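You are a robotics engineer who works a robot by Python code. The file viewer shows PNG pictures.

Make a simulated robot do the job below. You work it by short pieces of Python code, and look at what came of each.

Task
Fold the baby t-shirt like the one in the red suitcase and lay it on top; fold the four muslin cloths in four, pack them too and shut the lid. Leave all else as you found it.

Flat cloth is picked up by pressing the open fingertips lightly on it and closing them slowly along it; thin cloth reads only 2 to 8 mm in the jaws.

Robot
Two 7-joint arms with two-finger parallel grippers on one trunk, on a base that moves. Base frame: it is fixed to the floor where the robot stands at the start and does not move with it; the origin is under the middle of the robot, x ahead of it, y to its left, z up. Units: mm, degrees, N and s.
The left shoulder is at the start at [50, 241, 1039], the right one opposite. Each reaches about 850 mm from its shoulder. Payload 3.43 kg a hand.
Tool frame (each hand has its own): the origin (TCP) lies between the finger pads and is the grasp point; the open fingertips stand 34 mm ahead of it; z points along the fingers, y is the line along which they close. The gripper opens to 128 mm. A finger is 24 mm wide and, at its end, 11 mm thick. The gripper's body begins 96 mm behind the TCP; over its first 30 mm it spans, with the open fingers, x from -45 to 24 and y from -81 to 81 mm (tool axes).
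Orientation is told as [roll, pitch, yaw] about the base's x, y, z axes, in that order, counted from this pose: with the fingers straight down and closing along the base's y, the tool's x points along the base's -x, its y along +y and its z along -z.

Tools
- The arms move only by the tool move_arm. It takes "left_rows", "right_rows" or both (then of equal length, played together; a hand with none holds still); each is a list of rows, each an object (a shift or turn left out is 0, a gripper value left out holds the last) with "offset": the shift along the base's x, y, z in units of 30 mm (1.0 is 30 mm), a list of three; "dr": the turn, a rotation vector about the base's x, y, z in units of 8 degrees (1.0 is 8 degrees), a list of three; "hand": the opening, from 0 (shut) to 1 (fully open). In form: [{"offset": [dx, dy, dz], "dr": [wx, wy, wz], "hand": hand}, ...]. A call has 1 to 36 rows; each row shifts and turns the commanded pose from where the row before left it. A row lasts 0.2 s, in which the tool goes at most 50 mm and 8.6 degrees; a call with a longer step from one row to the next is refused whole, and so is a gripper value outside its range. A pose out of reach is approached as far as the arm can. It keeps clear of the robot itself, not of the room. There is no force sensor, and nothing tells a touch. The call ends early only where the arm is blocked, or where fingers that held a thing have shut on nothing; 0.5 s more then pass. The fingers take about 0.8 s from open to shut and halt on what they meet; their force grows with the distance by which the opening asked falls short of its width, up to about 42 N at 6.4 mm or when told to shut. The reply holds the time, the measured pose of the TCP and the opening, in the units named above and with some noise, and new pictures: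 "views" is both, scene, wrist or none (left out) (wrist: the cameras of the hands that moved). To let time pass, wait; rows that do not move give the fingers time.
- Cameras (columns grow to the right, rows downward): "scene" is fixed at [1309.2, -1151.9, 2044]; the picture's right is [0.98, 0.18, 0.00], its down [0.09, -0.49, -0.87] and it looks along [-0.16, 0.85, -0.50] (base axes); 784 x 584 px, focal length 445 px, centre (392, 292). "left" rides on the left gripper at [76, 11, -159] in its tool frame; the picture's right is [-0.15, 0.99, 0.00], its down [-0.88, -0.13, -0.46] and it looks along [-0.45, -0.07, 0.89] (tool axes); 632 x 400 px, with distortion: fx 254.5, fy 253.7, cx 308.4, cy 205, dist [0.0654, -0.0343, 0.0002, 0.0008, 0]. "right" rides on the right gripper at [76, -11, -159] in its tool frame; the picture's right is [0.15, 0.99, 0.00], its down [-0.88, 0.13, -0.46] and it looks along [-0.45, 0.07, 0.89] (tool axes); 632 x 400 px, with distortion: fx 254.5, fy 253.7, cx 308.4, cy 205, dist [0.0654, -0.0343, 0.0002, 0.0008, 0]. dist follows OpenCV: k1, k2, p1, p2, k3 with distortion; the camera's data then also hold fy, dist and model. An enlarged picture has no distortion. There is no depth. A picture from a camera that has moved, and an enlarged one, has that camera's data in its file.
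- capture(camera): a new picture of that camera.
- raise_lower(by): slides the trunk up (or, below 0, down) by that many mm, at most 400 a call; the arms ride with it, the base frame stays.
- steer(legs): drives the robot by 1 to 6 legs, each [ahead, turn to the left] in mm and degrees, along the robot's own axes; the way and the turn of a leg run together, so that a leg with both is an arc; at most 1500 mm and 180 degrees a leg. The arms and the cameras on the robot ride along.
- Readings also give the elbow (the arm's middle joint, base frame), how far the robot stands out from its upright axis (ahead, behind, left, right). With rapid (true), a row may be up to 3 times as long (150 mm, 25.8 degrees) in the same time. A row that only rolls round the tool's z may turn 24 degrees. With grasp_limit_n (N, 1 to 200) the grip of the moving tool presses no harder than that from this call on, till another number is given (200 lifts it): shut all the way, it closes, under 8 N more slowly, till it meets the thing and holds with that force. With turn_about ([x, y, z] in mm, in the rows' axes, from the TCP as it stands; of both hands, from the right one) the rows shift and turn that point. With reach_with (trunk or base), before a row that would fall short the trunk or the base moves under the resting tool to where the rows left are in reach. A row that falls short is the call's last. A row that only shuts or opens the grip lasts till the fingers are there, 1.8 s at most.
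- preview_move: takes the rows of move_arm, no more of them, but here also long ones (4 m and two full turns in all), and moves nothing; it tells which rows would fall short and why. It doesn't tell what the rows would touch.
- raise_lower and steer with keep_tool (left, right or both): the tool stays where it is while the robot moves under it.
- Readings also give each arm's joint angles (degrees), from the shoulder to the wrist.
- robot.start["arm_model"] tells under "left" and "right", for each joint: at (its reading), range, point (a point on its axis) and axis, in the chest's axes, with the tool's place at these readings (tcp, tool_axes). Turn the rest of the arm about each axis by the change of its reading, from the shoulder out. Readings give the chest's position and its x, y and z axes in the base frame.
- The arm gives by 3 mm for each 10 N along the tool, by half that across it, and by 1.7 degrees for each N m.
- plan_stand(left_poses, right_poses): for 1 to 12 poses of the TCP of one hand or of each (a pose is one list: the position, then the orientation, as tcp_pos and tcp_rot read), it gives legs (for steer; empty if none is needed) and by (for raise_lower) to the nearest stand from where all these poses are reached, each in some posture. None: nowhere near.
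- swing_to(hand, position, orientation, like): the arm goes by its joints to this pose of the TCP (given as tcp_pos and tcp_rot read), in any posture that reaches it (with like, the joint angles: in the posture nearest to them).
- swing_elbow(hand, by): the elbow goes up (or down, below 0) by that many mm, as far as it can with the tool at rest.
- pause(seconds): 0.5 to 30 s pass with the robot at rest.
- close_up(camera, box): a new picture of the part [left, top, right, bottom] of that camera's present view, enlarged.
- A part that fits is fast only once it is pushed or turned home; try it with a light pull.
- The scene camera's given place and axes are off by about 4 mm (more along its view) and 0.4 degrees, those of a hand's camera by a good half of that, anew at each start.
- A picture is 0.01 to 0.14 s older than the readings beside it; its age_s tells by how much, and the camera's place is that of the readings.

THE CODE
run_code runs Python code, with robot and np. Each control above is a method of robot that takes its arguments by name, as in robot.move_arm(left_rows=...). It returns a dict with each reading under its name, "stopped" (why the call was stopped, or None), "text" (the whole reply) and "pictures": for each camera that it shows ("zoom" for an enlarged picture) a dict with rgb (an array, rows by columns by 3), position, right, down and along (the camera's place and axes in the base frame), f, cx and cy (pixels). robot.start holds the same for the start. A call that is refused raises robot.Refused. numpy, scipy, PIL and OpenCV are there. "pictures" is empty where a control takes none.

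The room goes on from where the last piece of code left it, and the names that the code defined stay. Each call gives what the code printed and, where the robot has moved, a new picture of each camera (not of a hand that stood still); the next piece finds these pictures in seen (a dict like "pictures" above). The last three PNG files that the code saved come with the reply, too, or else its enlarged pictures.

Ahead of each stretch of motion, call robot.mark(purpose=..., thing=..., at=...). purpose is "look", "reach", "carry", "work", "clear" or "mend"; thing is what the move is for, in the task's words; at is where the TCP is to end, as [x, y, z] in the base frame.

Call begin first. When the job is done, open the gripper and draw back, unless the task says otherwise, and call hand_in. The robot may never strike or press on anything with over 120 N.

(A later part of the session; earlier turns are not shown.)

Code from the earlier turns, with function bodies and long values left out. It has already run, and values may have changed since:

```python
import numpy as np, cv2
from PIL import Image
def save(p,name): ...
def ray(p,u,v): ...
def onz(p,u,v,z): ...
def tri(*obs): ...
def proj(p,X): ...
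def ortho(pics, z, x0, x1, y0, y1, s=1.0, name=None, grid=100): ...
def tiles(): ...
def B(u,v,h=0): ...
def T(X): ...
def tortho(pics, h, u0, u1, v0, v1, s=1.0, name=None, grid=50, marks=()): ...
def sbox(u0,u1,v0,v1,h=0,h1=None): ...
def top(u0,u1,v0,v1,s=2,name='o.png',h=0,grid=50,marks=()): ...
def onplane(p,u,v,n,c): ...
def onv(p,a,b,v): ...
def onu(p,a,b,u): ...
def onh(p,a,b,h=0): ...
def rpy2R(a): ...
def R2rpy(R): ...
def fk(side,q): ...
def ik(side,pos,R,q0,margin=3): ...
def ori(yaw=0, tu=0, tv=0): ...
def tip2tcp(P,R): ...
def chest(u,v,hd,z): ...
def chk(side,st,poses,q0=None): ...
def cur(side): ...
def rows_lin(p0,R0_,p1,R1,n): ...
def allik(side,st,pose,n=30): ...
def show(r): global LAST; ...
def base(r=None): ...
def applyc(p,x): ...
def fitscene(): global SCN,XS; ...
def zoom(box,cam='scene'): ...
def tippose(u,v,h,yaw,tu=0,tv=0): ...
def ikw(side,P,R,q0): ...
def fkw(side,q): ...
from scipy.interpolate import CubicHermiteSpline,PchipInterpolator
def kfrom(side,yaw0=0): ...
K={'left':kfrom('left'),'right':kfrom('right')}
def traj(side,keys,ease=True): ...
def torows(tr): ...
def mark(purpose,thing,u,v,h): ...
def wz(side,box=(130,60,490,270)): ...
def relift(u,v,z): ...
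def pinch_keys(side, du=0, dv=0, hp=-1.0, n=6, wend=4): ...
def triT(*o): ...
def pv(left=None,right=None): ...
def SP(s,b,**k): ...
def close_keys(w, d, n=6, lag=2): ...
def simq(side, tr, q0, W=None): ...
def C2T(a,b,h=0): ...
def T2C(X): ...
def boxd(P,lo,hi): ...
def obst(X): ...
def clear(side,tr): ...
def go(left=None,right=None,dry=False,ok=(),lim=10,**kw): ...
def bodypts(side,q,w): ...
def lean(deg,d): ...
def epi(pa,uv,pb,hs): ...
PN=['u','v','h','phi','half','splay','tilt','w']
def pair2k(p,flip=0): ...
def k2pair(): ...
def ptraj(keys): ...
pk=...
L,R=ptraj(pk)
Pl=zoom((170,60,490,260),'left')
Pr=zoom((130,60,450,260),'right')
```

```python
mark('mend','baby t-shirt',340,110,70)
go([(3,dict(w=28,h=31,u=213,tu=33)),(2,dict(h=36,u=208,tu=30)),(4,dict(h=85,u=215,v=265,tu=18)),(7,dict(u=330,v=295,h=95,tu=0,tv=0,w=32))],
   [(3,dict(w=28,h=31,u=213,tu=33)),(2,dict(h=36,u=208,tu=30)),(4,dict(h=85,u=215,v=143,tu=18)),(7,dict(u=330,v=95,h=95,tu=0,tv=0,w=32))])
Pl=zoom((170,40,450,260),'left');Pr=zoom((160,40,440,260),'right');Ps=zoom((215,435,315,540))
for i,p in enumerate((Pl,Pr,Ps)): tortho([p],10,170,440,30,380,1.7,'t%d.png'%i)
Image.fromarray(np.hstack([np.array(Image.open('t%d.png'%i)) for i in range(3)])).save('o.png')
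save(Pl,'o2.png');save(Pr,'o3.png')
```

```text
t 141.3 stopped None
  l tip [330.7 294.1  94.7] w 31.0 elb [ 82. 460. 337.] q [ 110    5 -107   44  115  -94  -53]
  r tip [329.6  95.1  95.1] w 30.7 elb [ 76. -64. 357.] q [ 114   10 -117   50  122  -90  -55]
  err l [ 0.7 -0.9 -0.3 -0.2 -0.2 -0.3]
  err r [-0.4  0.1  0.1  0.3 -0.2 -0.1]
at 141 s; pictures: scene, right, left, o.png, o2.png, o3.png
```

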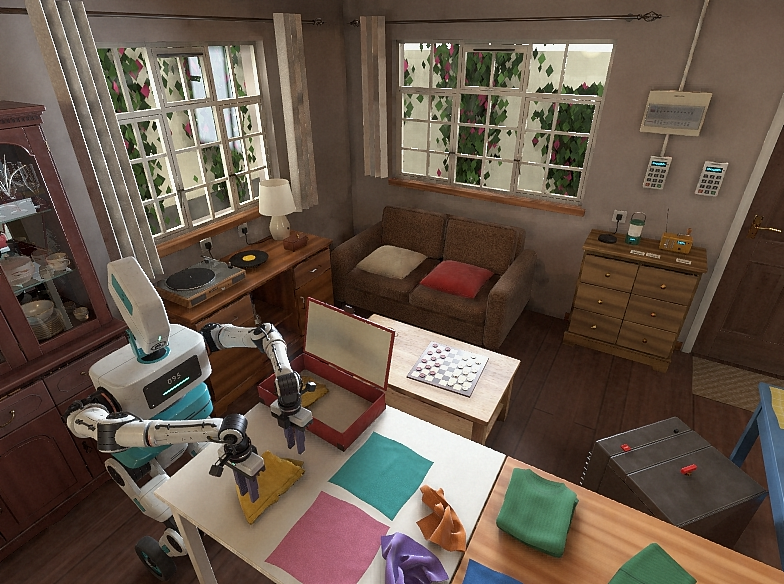

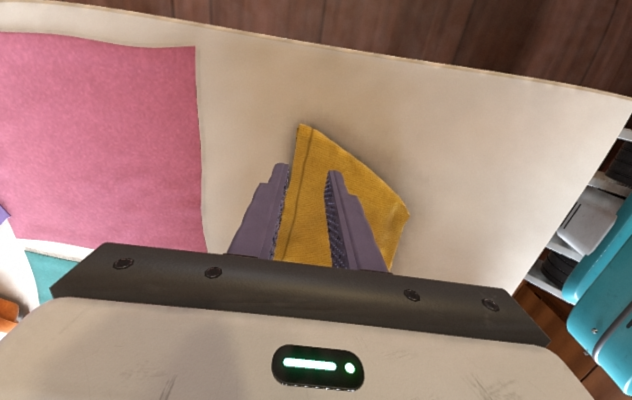

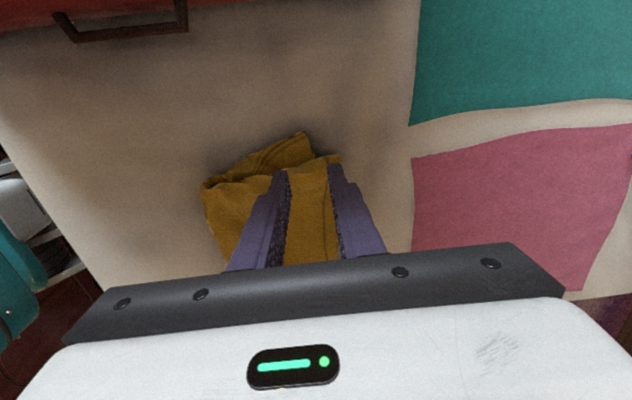

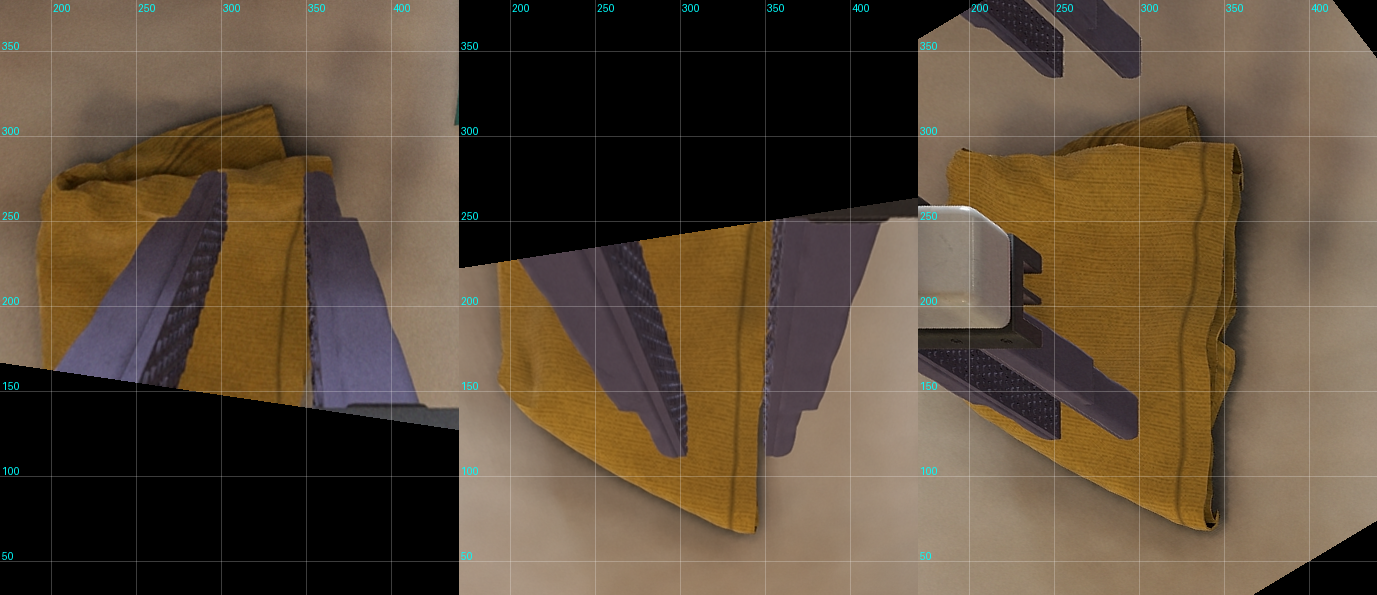

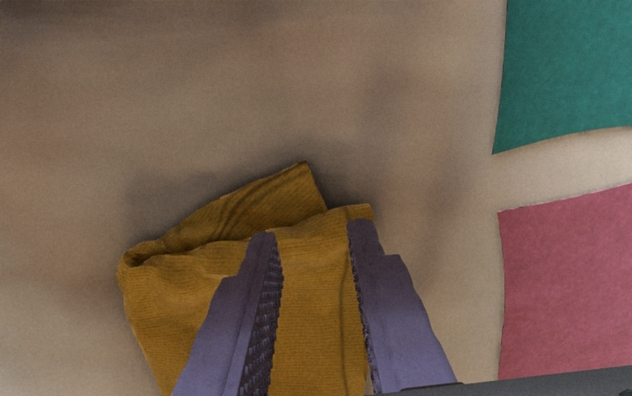

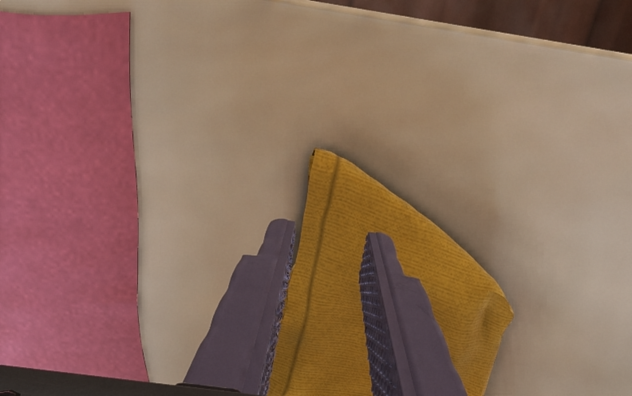

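```python
mark('mend','baby t-shirt',322,92,2)
go([(4,dict(u=340,v=270,h=26,yaw=-95,w=30)),(3,dict(h=6))],[(4,dict(u=324,v=92,h=22,yaw=88,w=30)),(3,dict(h=1.5))])
go(close_keys(30,[-12,1],n=5),close_keys(30,[-12,0],n=5))
Pl=zoom((200,90,430,240),'left');Pr=zoom((200,90,430,240),'right')
save(Pl,'o2.png');save(Pr,'o3.png');save(zoom((220,440,320,535)),'o.png')
```

```text
t 142.9 stopped None
  l tip [341.3 268.7   8. ] w 30.7 elb [ 93. 437. 292.] q [ 101    0 -110   41  112  -86  -57]
  r tip [323.5  92.2   4.8] w 30.7 elb [ 84. -82. 329.] q [ 109   13 -121   60  120  -77  -49]
  err l [ 1.3 -1.3  2.   0.2 -0.  -0.2]
  err r [-0.5  0.2  3.3 -0.   0.3  0.1]
t 145.5 stopped None
  l tip [329.9 270.3   8.6] w 4.3 elb [ 92. 453. 299.] q [ 102    4 -110   48  112  -84  -54]
  r tip [313.2  92.1   4.8] w 6.1 elb [ 81. -91. 333.] q [ 110   15 -121   65  119  -76  -46]
  err l [ 1.9 -0.7  1.8 -0.1  0.2  0.1]
  err r [ 1.2  0.1  2.5 -0.2  0.3  0.1]
at 146 s; pictures: scene, right, left, o2.png, o3.png, o.png
```

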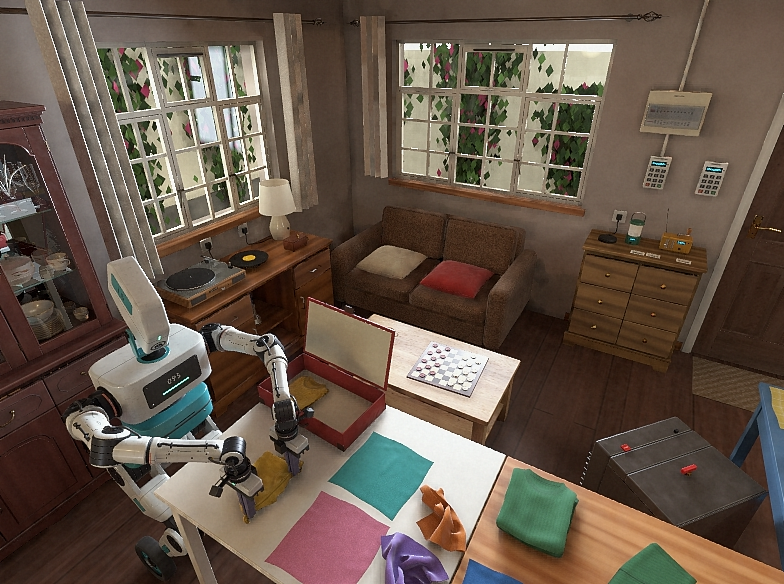

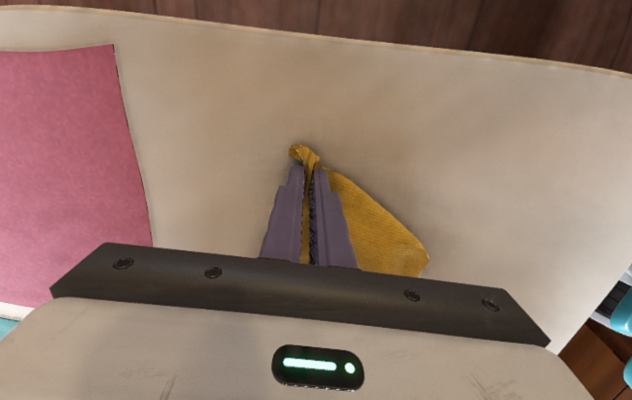

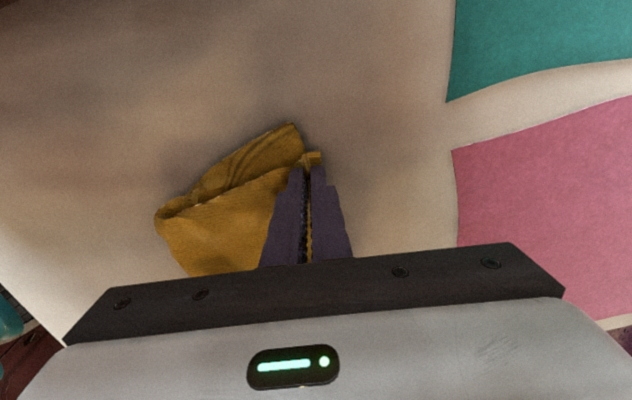

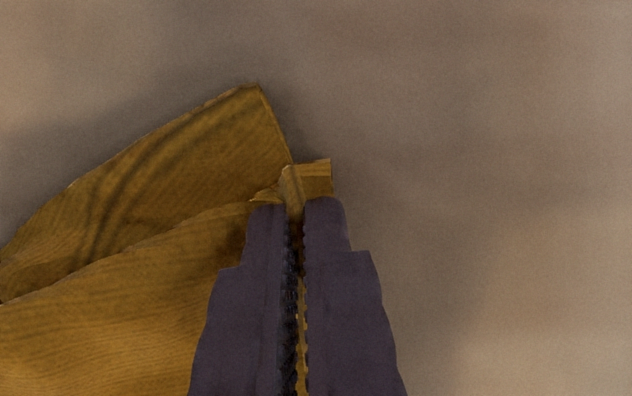

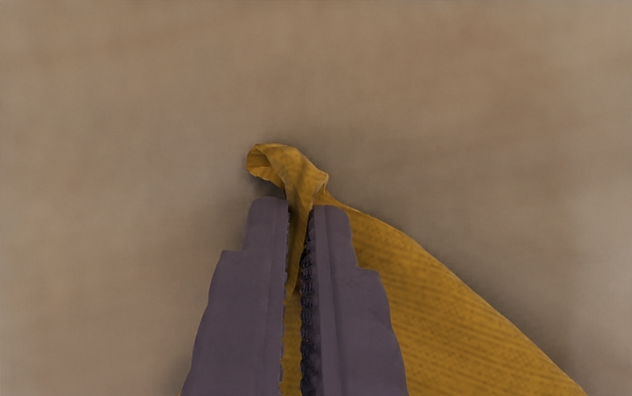

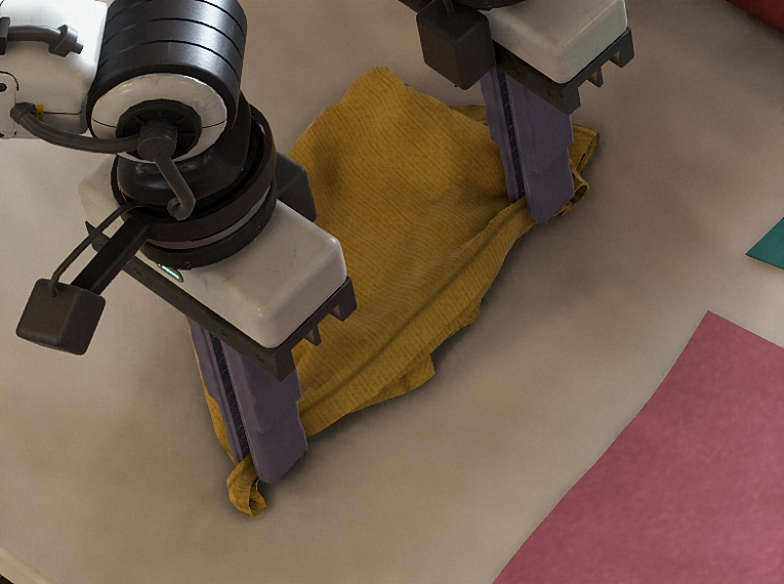

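```python
mark('mend','baby t-shirt',115,370,345)
print(k2pair())
pk=[(2,dict(h=22,u=316)),(5,dict(u=275,h=150,phi=84,v=190,tilt=4,half=91)),(6,dict(u=240,v=235,h=300,phi=55,tilt=0)),(9,dict(u=205,v=368,h=348,phi=0,tilt=-32))]
L,R=ptraj(pk)
s=np.linspace(0,1,len(L));s=s*s*(3-2*s);L[:,4]+=22*s;R[:,4]+=12*s
go(L,R,dry=True)
```

```text
[320.  181.5   4.5  84.9  89.9   0.   -0.    0. ]
left clearance {} end q [ 140.   -1. -117.   51.  104. -108. -145.] elb [ -7. 428. 470.] ikerr 0
right clearance {} end q [ 156.    5. -112.   78.  159.  -62.   63.] elb [-77. -37. 520.] ikerr 0
left rows 22 max step 31 mm 9.5 deg
right rows 22 max step 34 mm 9.2 deg
PREVIEW: left hand would fall short: row 19 (row 19: the arm would meet the other arm; short by 2.0 mm and 4.0 degrees; another posture of the arm reaches the last pose; with reach_with the robot looks for a place from which the rows are in reach)
right hand would fall short: row 19 (row 19: the arm would meet the other arm; short by 7.0 mm and 2.0 degrees; another posture of the arm reaches the last pose; with reach_with the robot looks for a place from which the rows are in reach)
at 146 s; pictures: scene
```

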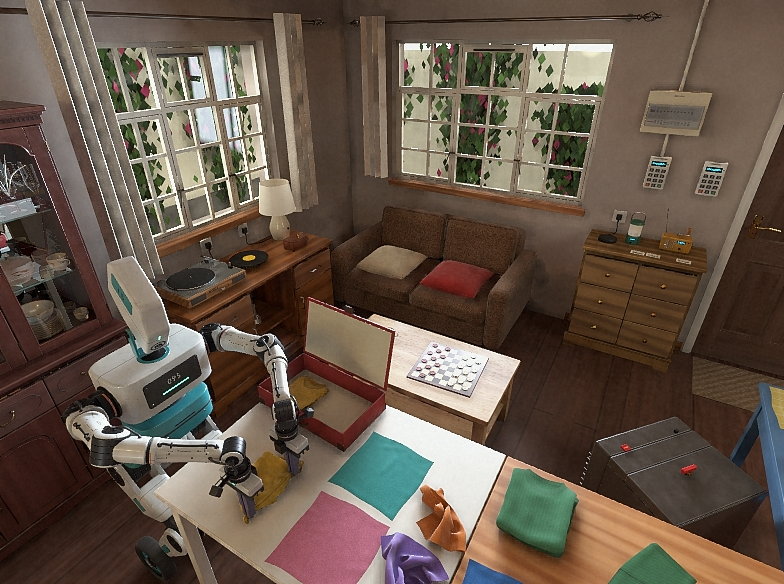

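```python
pk=[(2,dict(h=22,u=316)),(5,dict(u=275,h=150,phi=84,v=190,tilt=4,half=91)),(7,dict(u=240,v=235,h=300,phi=55,tilt=0)),(11,dict(u=205,v=366,h=345,phi=0,tilt=-30))]
def tryit(L,R):
    return robot.preview_move(left_rows=torows(L),right_rows=torows(R))['text']
for lp,rp,lv,rv in [(20,20,-8,8),(20,14,-14,8),(16,20,-14,10),(22,24,-18,6)]:
    L,R=ptraj(pk);s=np.linspace(0,1,len(L));s=s*s*(3-2*s);L[:,4]+=lp*s;R[:,4]+=rp*s;L[:,5]+=lv*s;R[:,5]+=rv*s
    print(lp,rp,lv,rv,tryit(L,R)[:200])
```

```text
20 20 -8 8 every row is in reach
20 14 -14 8 every row is in reach
16 20 -14 10 every row is in reach
22 24 -18 6 every row is in reach
at 146 s; pictures: scene
```

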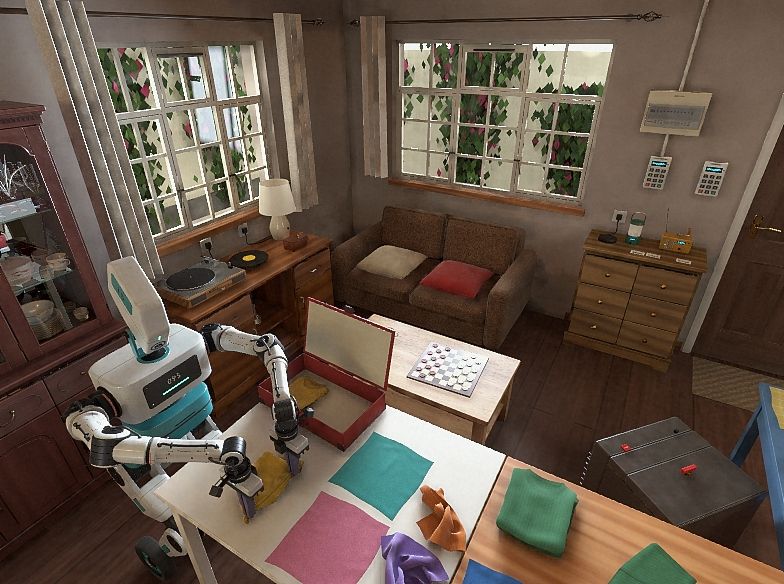

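```python
L,R=ptraj(pk);s=np.linspace(0,1,len(L));s=s*s*(3-2*s);L[:,4]+=16*s;R[:,4]+=14*s;L[:,5]+=-14*s;R[:,5]+=6*s
go(L,R)
save(zoom((195,330,335,470)),'o.png')
```

```text
t 151.0 stopped None
  l tip [296.9 364.7 345.4] w 3.8 elb [  4. 447. 462.] q [ 137    2 -113   41  112 -109 -151]
  r tip [113.8 365.6 345. ] w 3.5 elb [-26. -73. 487.] q [144  12 -94  85 136 -62  78]
  err l [ 0.9 -1.3  0.4 -0.1 -0.2 -0.1]
  err r [-0.2 -0.4  0.   0.  -0.  -0.1]
at 151 s; pictures: scene, right, left, o.png
```

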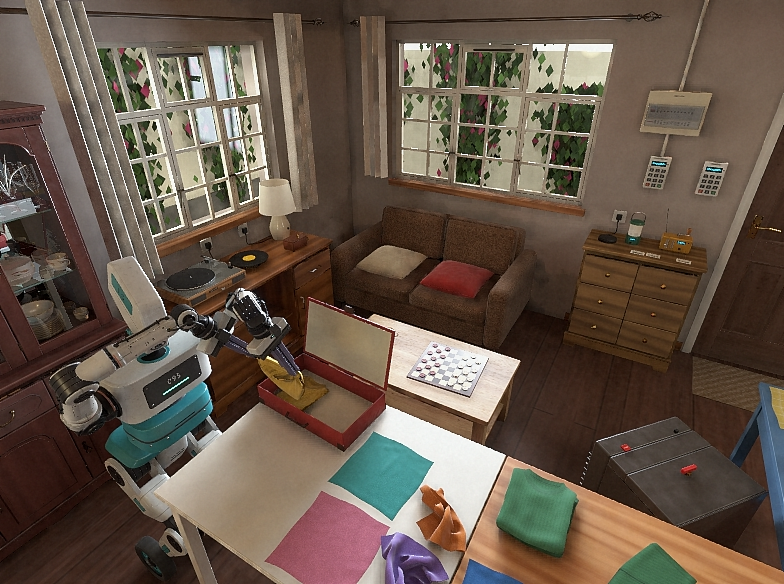

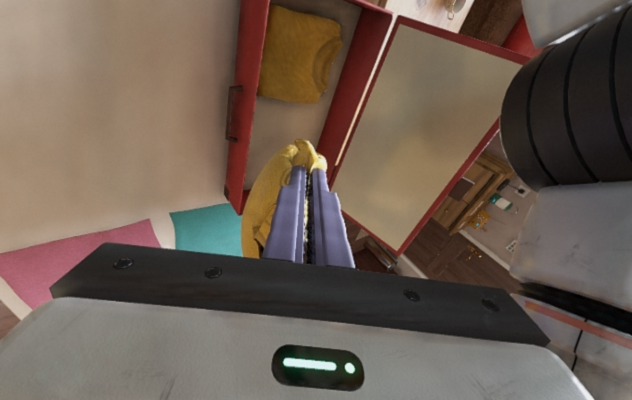

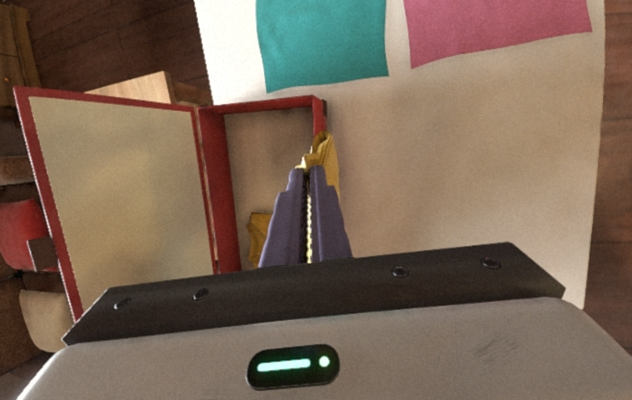

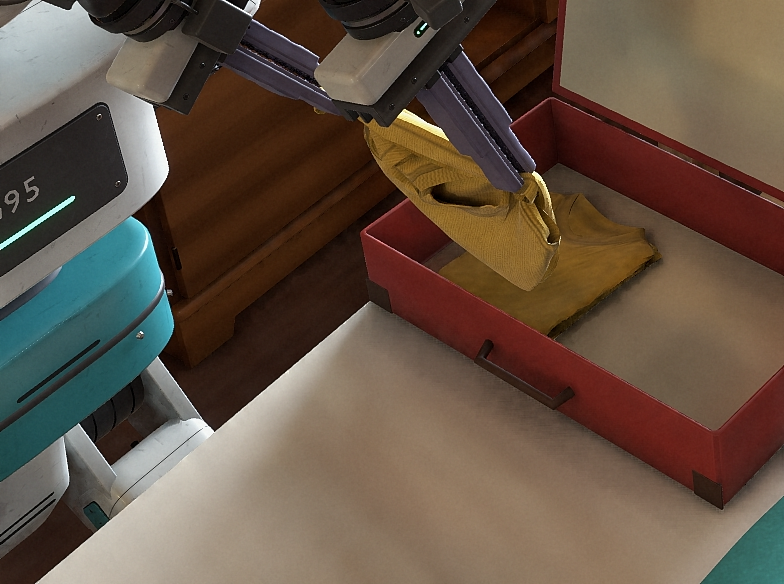

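```python
save(zoom((250,345,315,410)),'o.png');save(zoom((220,110,380,270),'right'),'o2.png');save(zoom((240,110,400,270),'left'),'o3.png')
```

```text
at 151 s; pictures: o.png, o2.png, o3.png
```

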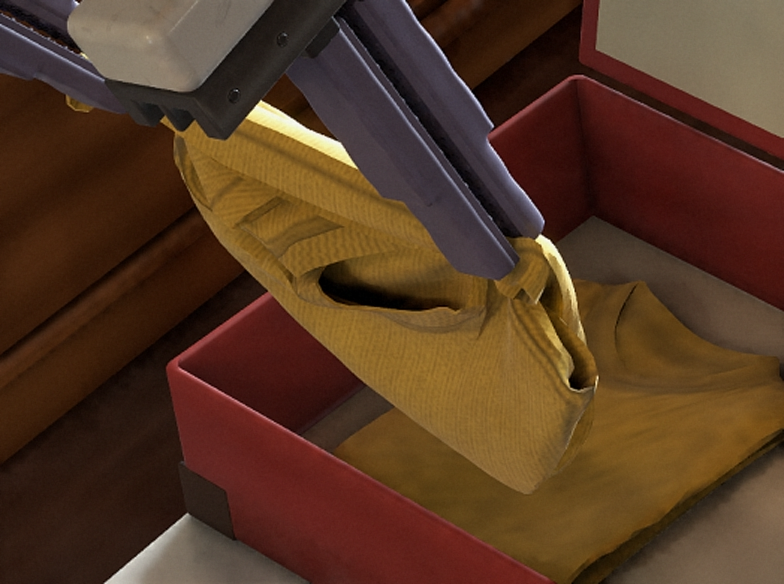

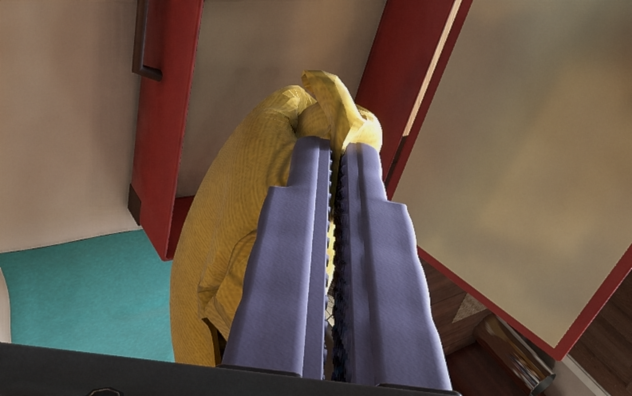

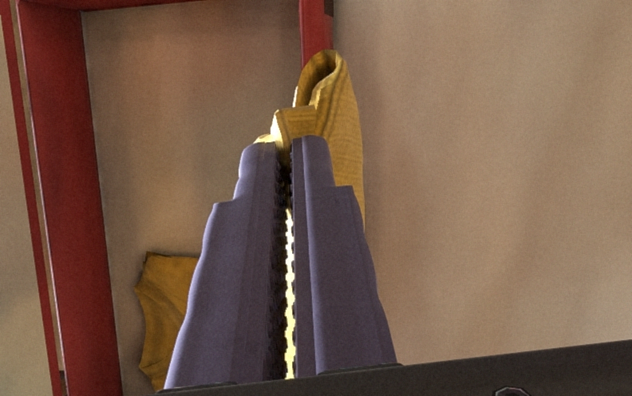

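```python
def ptraj(keys,nf=None):
    ks=[k2pair()];ts=[0]
    for n,d in keys:
        k=ks[-1].copy()
        for a,x in d.items():
            if a[0]=='d':k[PN.index(a[1:])]+=x
            else:k[PN.index(a)]=x
        ks.append(k);ts.append(ts[-1]+n)
    ks=np.array(ks);ts=np.array(ts,float);dv=PchipInterpolator(ts,ks).derivative()(ts);dv[0]*=.3;dv[-1]*=.2
    t=np.arange(ts[-1]+1);o=CubicHermiteSpline(ts,ks,dv)(t);o[:,7]=np.interp(t,ts,ks[:,7])
    L,R=map(np.array,zip(*[pair2k(p) for p in o]))
    f=np.clip(1-t/(nf or min(10,ts[-1])),0,1)[:,None];f=f*f*(3-2*f)
    return L+f*(K['left']-L[0]),R+f*(K['right']-R[0])
mark('mend','baby t-shirt',330,110,14)
pk=[(9,dict(u=185,v=265,h=270,phi=45,tilt=-12,splay=0)),(9,dict(u=165,v=200,h=175,phi=90,tilt=0)),(3,dict(u=185,h=135)),(4,dict(u=255,h=70)),(6,dict(u=335,h=14,tilt=0))]
L,R=ptraj(pk,16);go(L,R)
save(zoom((220,440,320,535)),'o.png')
```

```text
t 158.0 stopped None
  l tip [335.5 289.7  14. ] w 3.8 elb [ 86. 454. 324.] q [ 108    3 -122   48  124  -80  -53]
  r tip [335.2 109.   14.1] w 3.5 elb [ 95. -72. 287.] q [ 100   12 -101   53  103  -88  -49]
  err l [ 0.5 -1.3  0.   0.2  0.1  0.1]
  err r [ 0.2 -0.   0.1  0.2  0.1  0. ]
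at 158 s; pictures: scene, right, left, o.png
```

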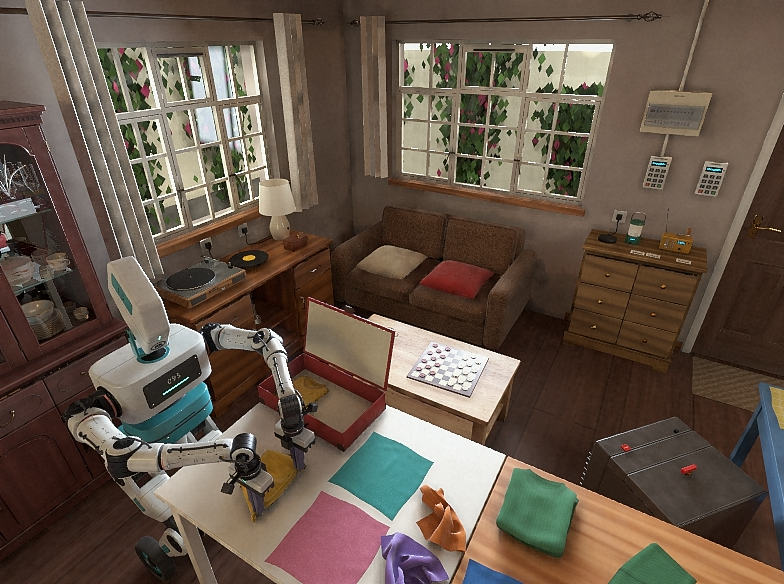

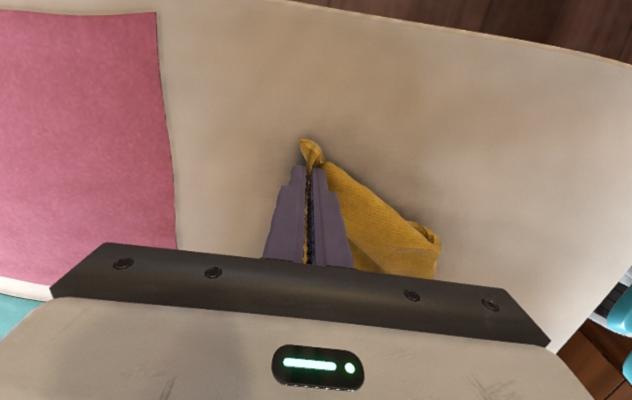

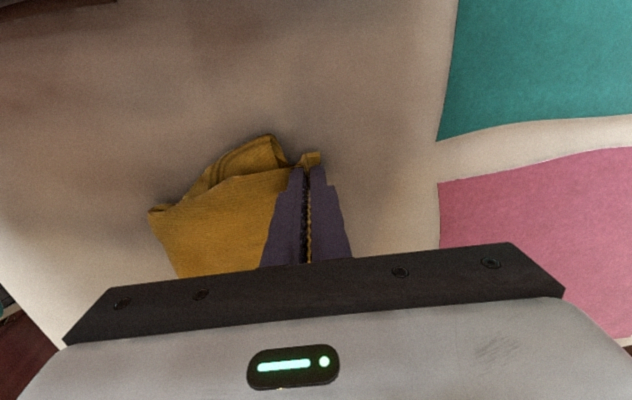

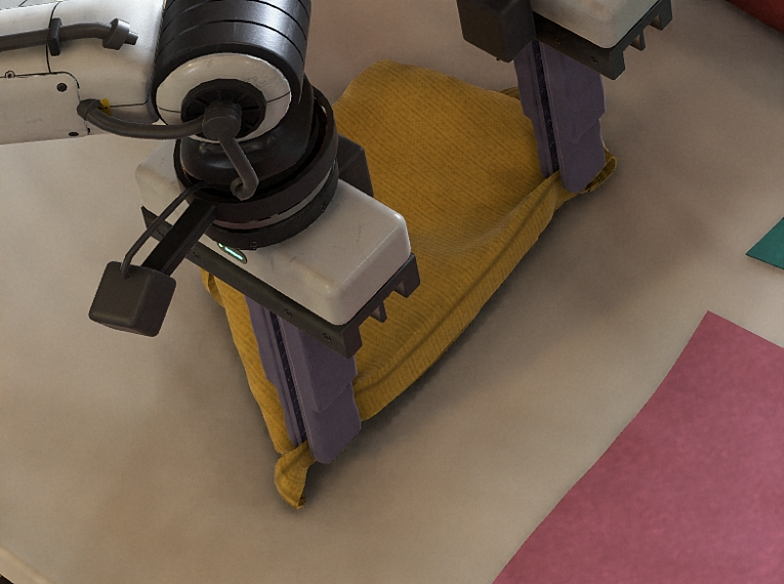

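```python
go([(2,dict(w=20,h=13)),(3,dict(h=12.5))],[(2,dict(w=20,h=13)),(3,dict(h=12.5))])
save(zoom((240,110,380,210),'left'),'o2.png');save(zoom((240,110,380,210),'right'),'o3.png');save(zoom((240,445,315,528)),'o.png')
```

```text
t 164.7 stopped None
  l tip [336.5 289.7  12.8] w 20.3 elb [ 86. 453. 322.] q [ 107    3 -122   48  124  -80  -53]
  r tip [335.2 108.9  12.8] w 20.3 elb [ 96. -73. 287.] q [ 100   12 -101   53  103  -88  -49]
  err l [ 1.5 -1.3  0.3  0.2  0.1  0. ]
  err r [ 0.2 -0.1  0.3  0.2  0.1  0. ]
at 165 s; pictures: scene, right, left, o2.png, o3.png, o.png
```

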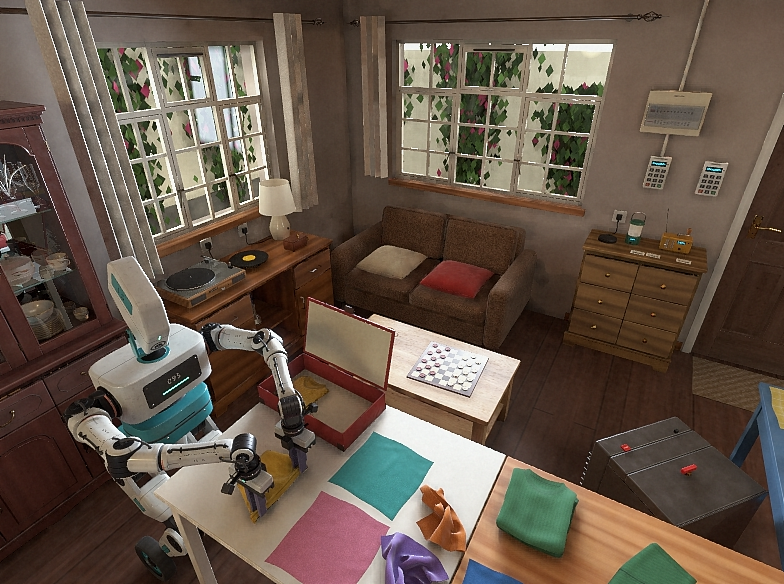

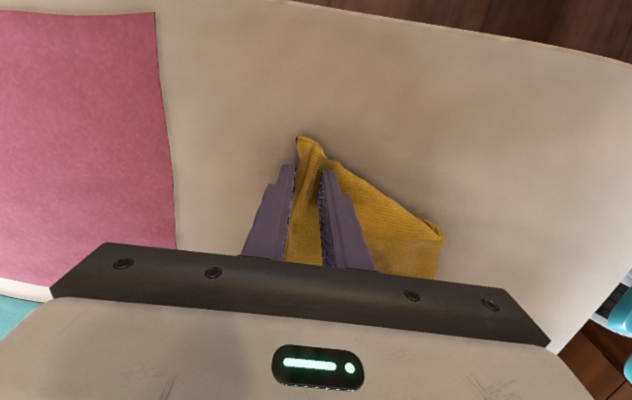

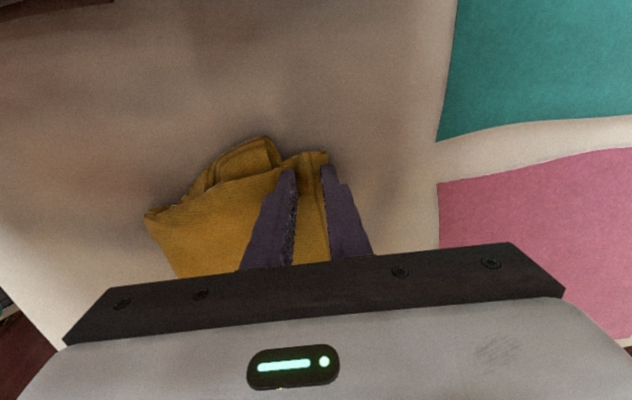

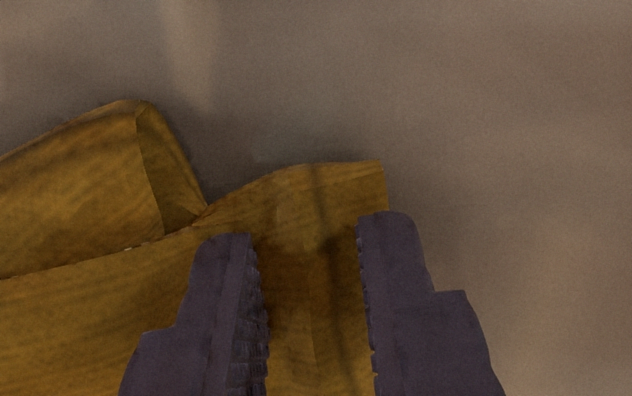

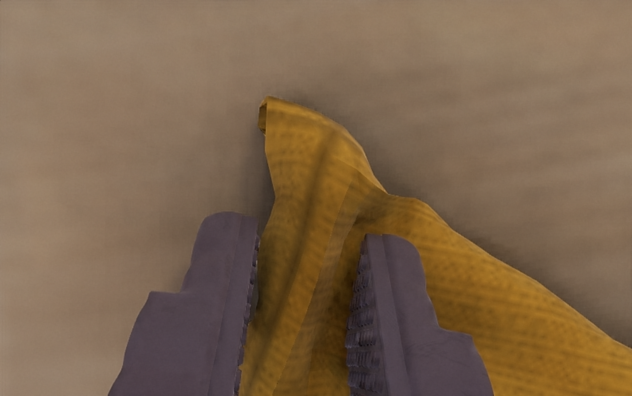

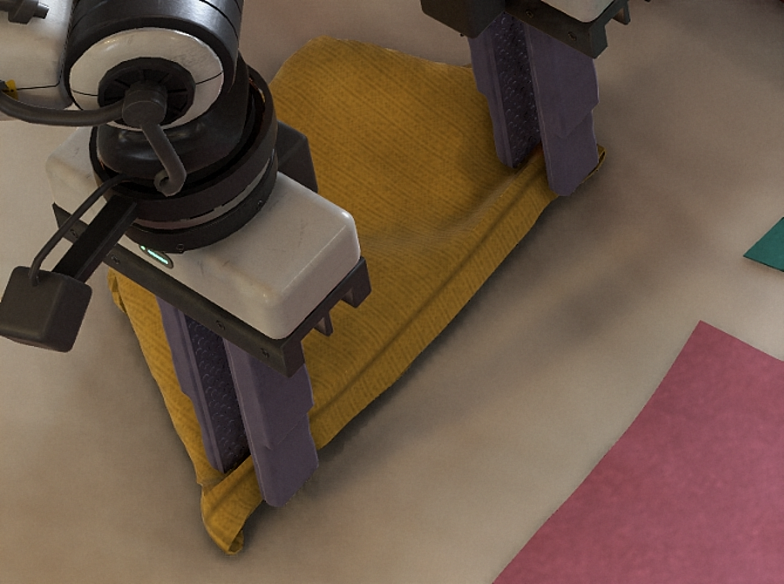

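```python
go([(1,dict(h=9.5,du=3)),(2,dict(w=0,du=3,h=9.4)),(3,dict(du=1,h=9.5))],[(1,dict(h=8.5,du=3,dv=-4)),(2,dict(w=0,du=3,h=8.4)),(3,dict(du=1,h=8.5))])
go([(2,dict(h=25)),(6,dict(h=125,u=305))],[(2,dict(h=25)),(6,dict(h=125,u=305))])
save(zoom((200,80,420,260),'left'),'o2.png');save(zoom((200,80,420,260),'right'),'o3.png');save(zoom((215,420,320,528)),'o.png')
```

```text
t 166.6 stopped None
  l tip [342.9 289.7   9.6] w 4.1 elb [ 89. 446. 314.] q [ 106    2 -122   44  124  -81  -55]
  r tip [341.6 105.1   8.6] w 4.1 elb [ 96. -68. 283.] q [  99   11 -101   50  102  -88  -51]
  err l [ 0.9 -1.3  0.1  0.2  0.   0. ]
  err r [-0.4  0.1  0.1  0.1 -0.   0.1]
t 168.6 stopped None
  l tip [306.2 290.3 125.2] w 4.1 elb [ 62. 465. 384.] q [ 120    5 -120   52  129  -90  -51]
  r tip [305.  104.9 124.8] w 3.8 elb [ 79. -86. 342.] q [110  14 -97  57 107 -99 -46]
  err l [ 1.2 -0.7  0.2  0.3  0.   0. ]
  err r [ 0.  -0.1 -0.2  0.1  0.   0. ]
at 169 s; pictures: scene, right, left, o2.png, o3.png, o.png
```

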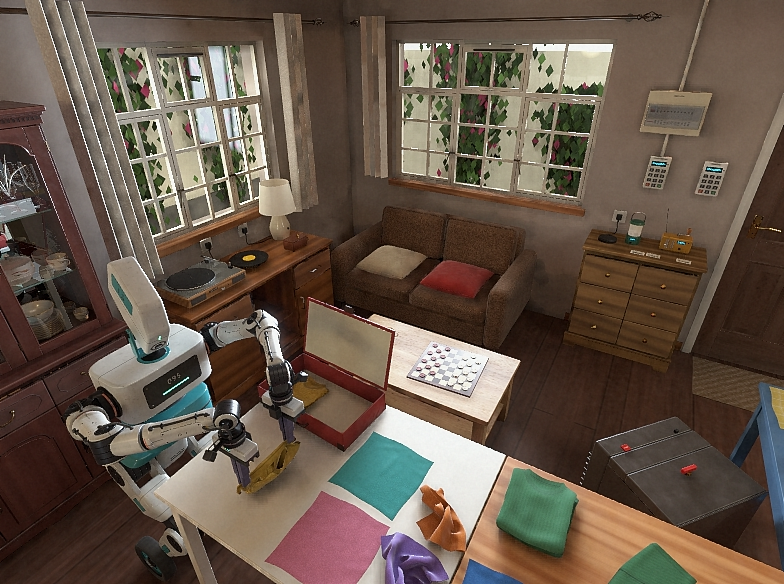

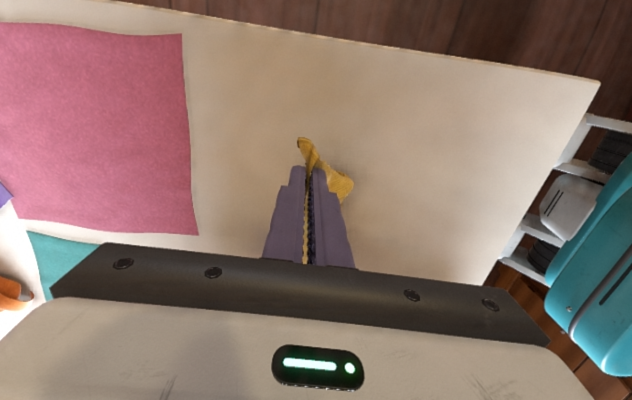

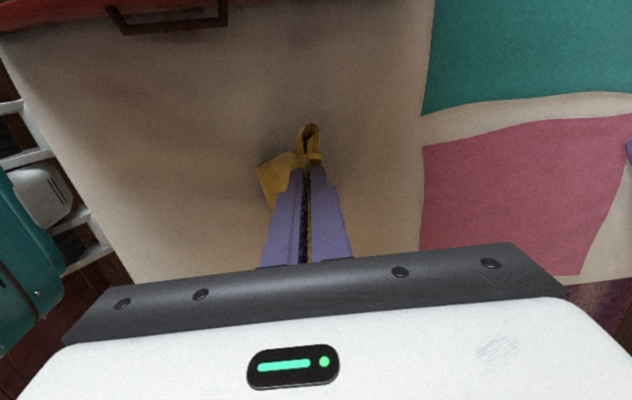

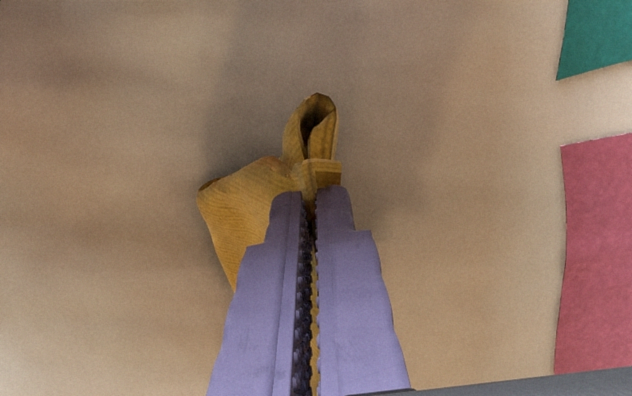

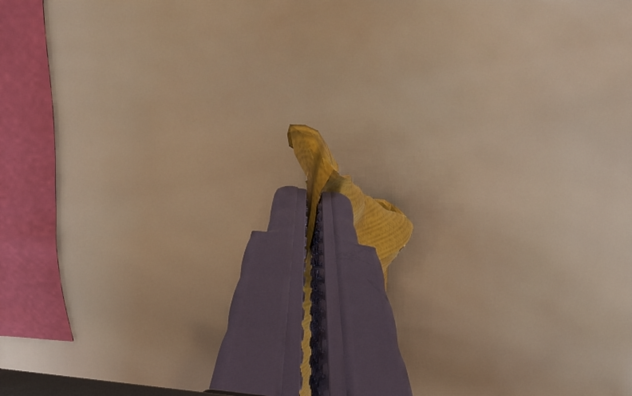

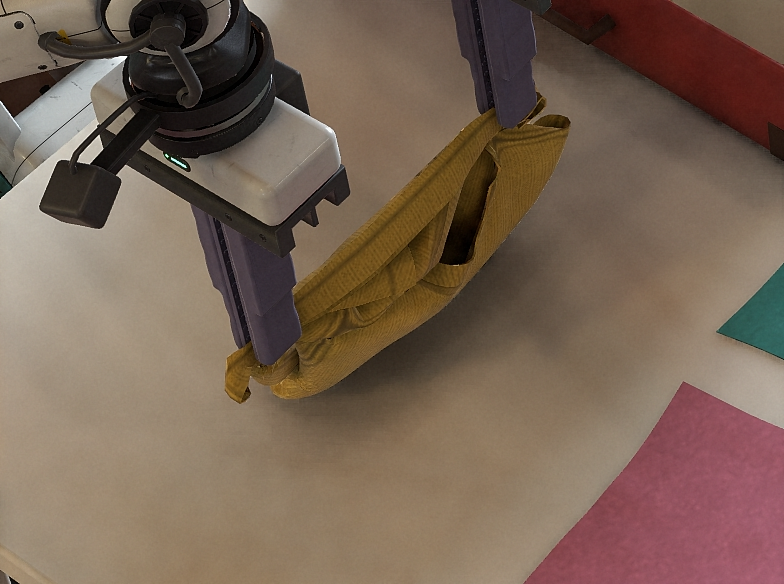

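```python
save(zoom((228,462,268,500)),'o.png');save(zoom((268,430,308,468)),'o2.png')
a=zoom((275,115,345,185),'left')['rgb'];b=zoom((285,130,355,200),'right')['rgb'];Image.fromarray(np.vstack([a,b])).save('o3.png')
```

```text
at 169 s; pictures: o.png, o2.png, o3.png
```

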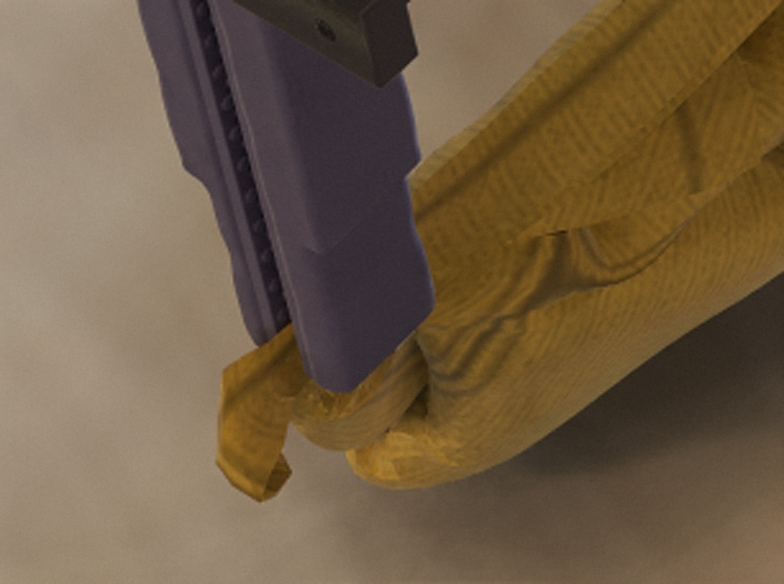

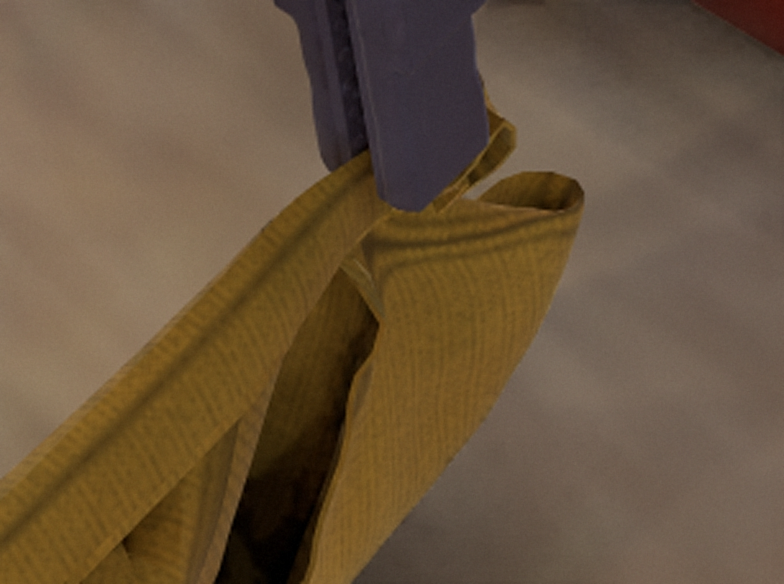

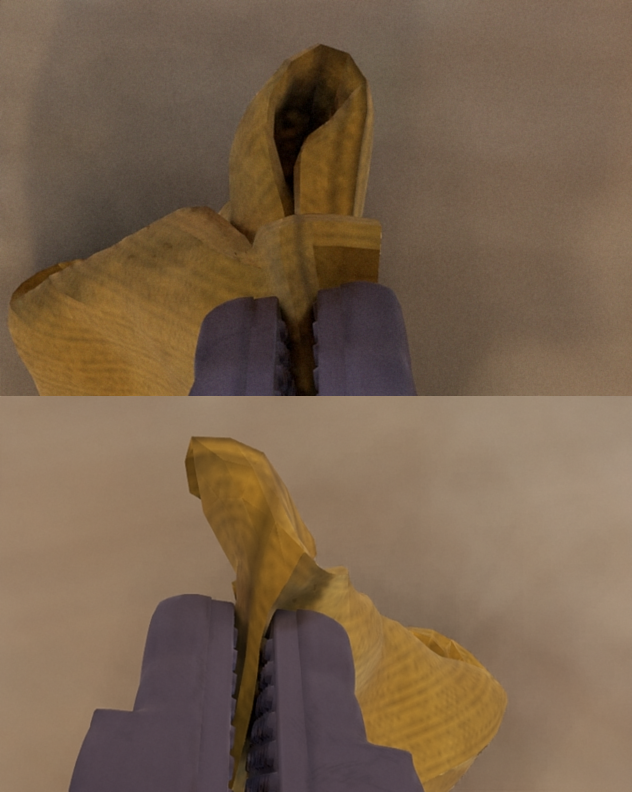

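```python
ks=[(5,dict(u=325,h=45)),(4,dict(u=343,h=8)),(4,dict(w=44,u=341,h=7.5)),(2,dict(h=9)),(5,dict(h=70,u=335))]
kl=[(n,dict(d)) for n,d in ks];kr=[(n,dict(d)) for n,d in ks];kl[-1][1].update(v=325);kr[-1][1].update(v=60,u=310)
go(kl,kr)
Pl=zoom((200,70,420,270),'left');Pr=zoom((200,70,420,270),'right');Ps=zoom((228,440,320,530))
save(Ps,'o3.png');Image.fromarray(np.vstack([Pl['rgb'],Pr['rgb']])).save('o2.png')
for i,p in enumerate((Pl,Pr,Ps)): tortho([p],8,170,440,30,380,1.7,'t%d.png'%i)
Image.fromarray(np.hstack([np.array(Image.open('t%d.png'%i)) for i in range(3)])).save('o.png')
import os
for f in ('o2.png','o3.png'): Image.open(f).copy().save(f)
```

```text
t 174.2 stopped None
  l tip [337.  323.3  70.3] w 43.8 elb [ 75. 471. 353.] q [ 114    6 -123   48  128  -85  -57]
  r tip [310.3  59.8  70.4] w 44.1 elb [  75. -128.  317.] q [106  22 -99  65 105 -93 -48]
  err l [ 2.  -1.7  0.3  0.1  0.  -0.1]
  err r [ 0.3 -0.2  0.4  0.1 -0.   0.2]
at 174 s; pictures: scene, right, left, o.png, o2.png, o3.png
```

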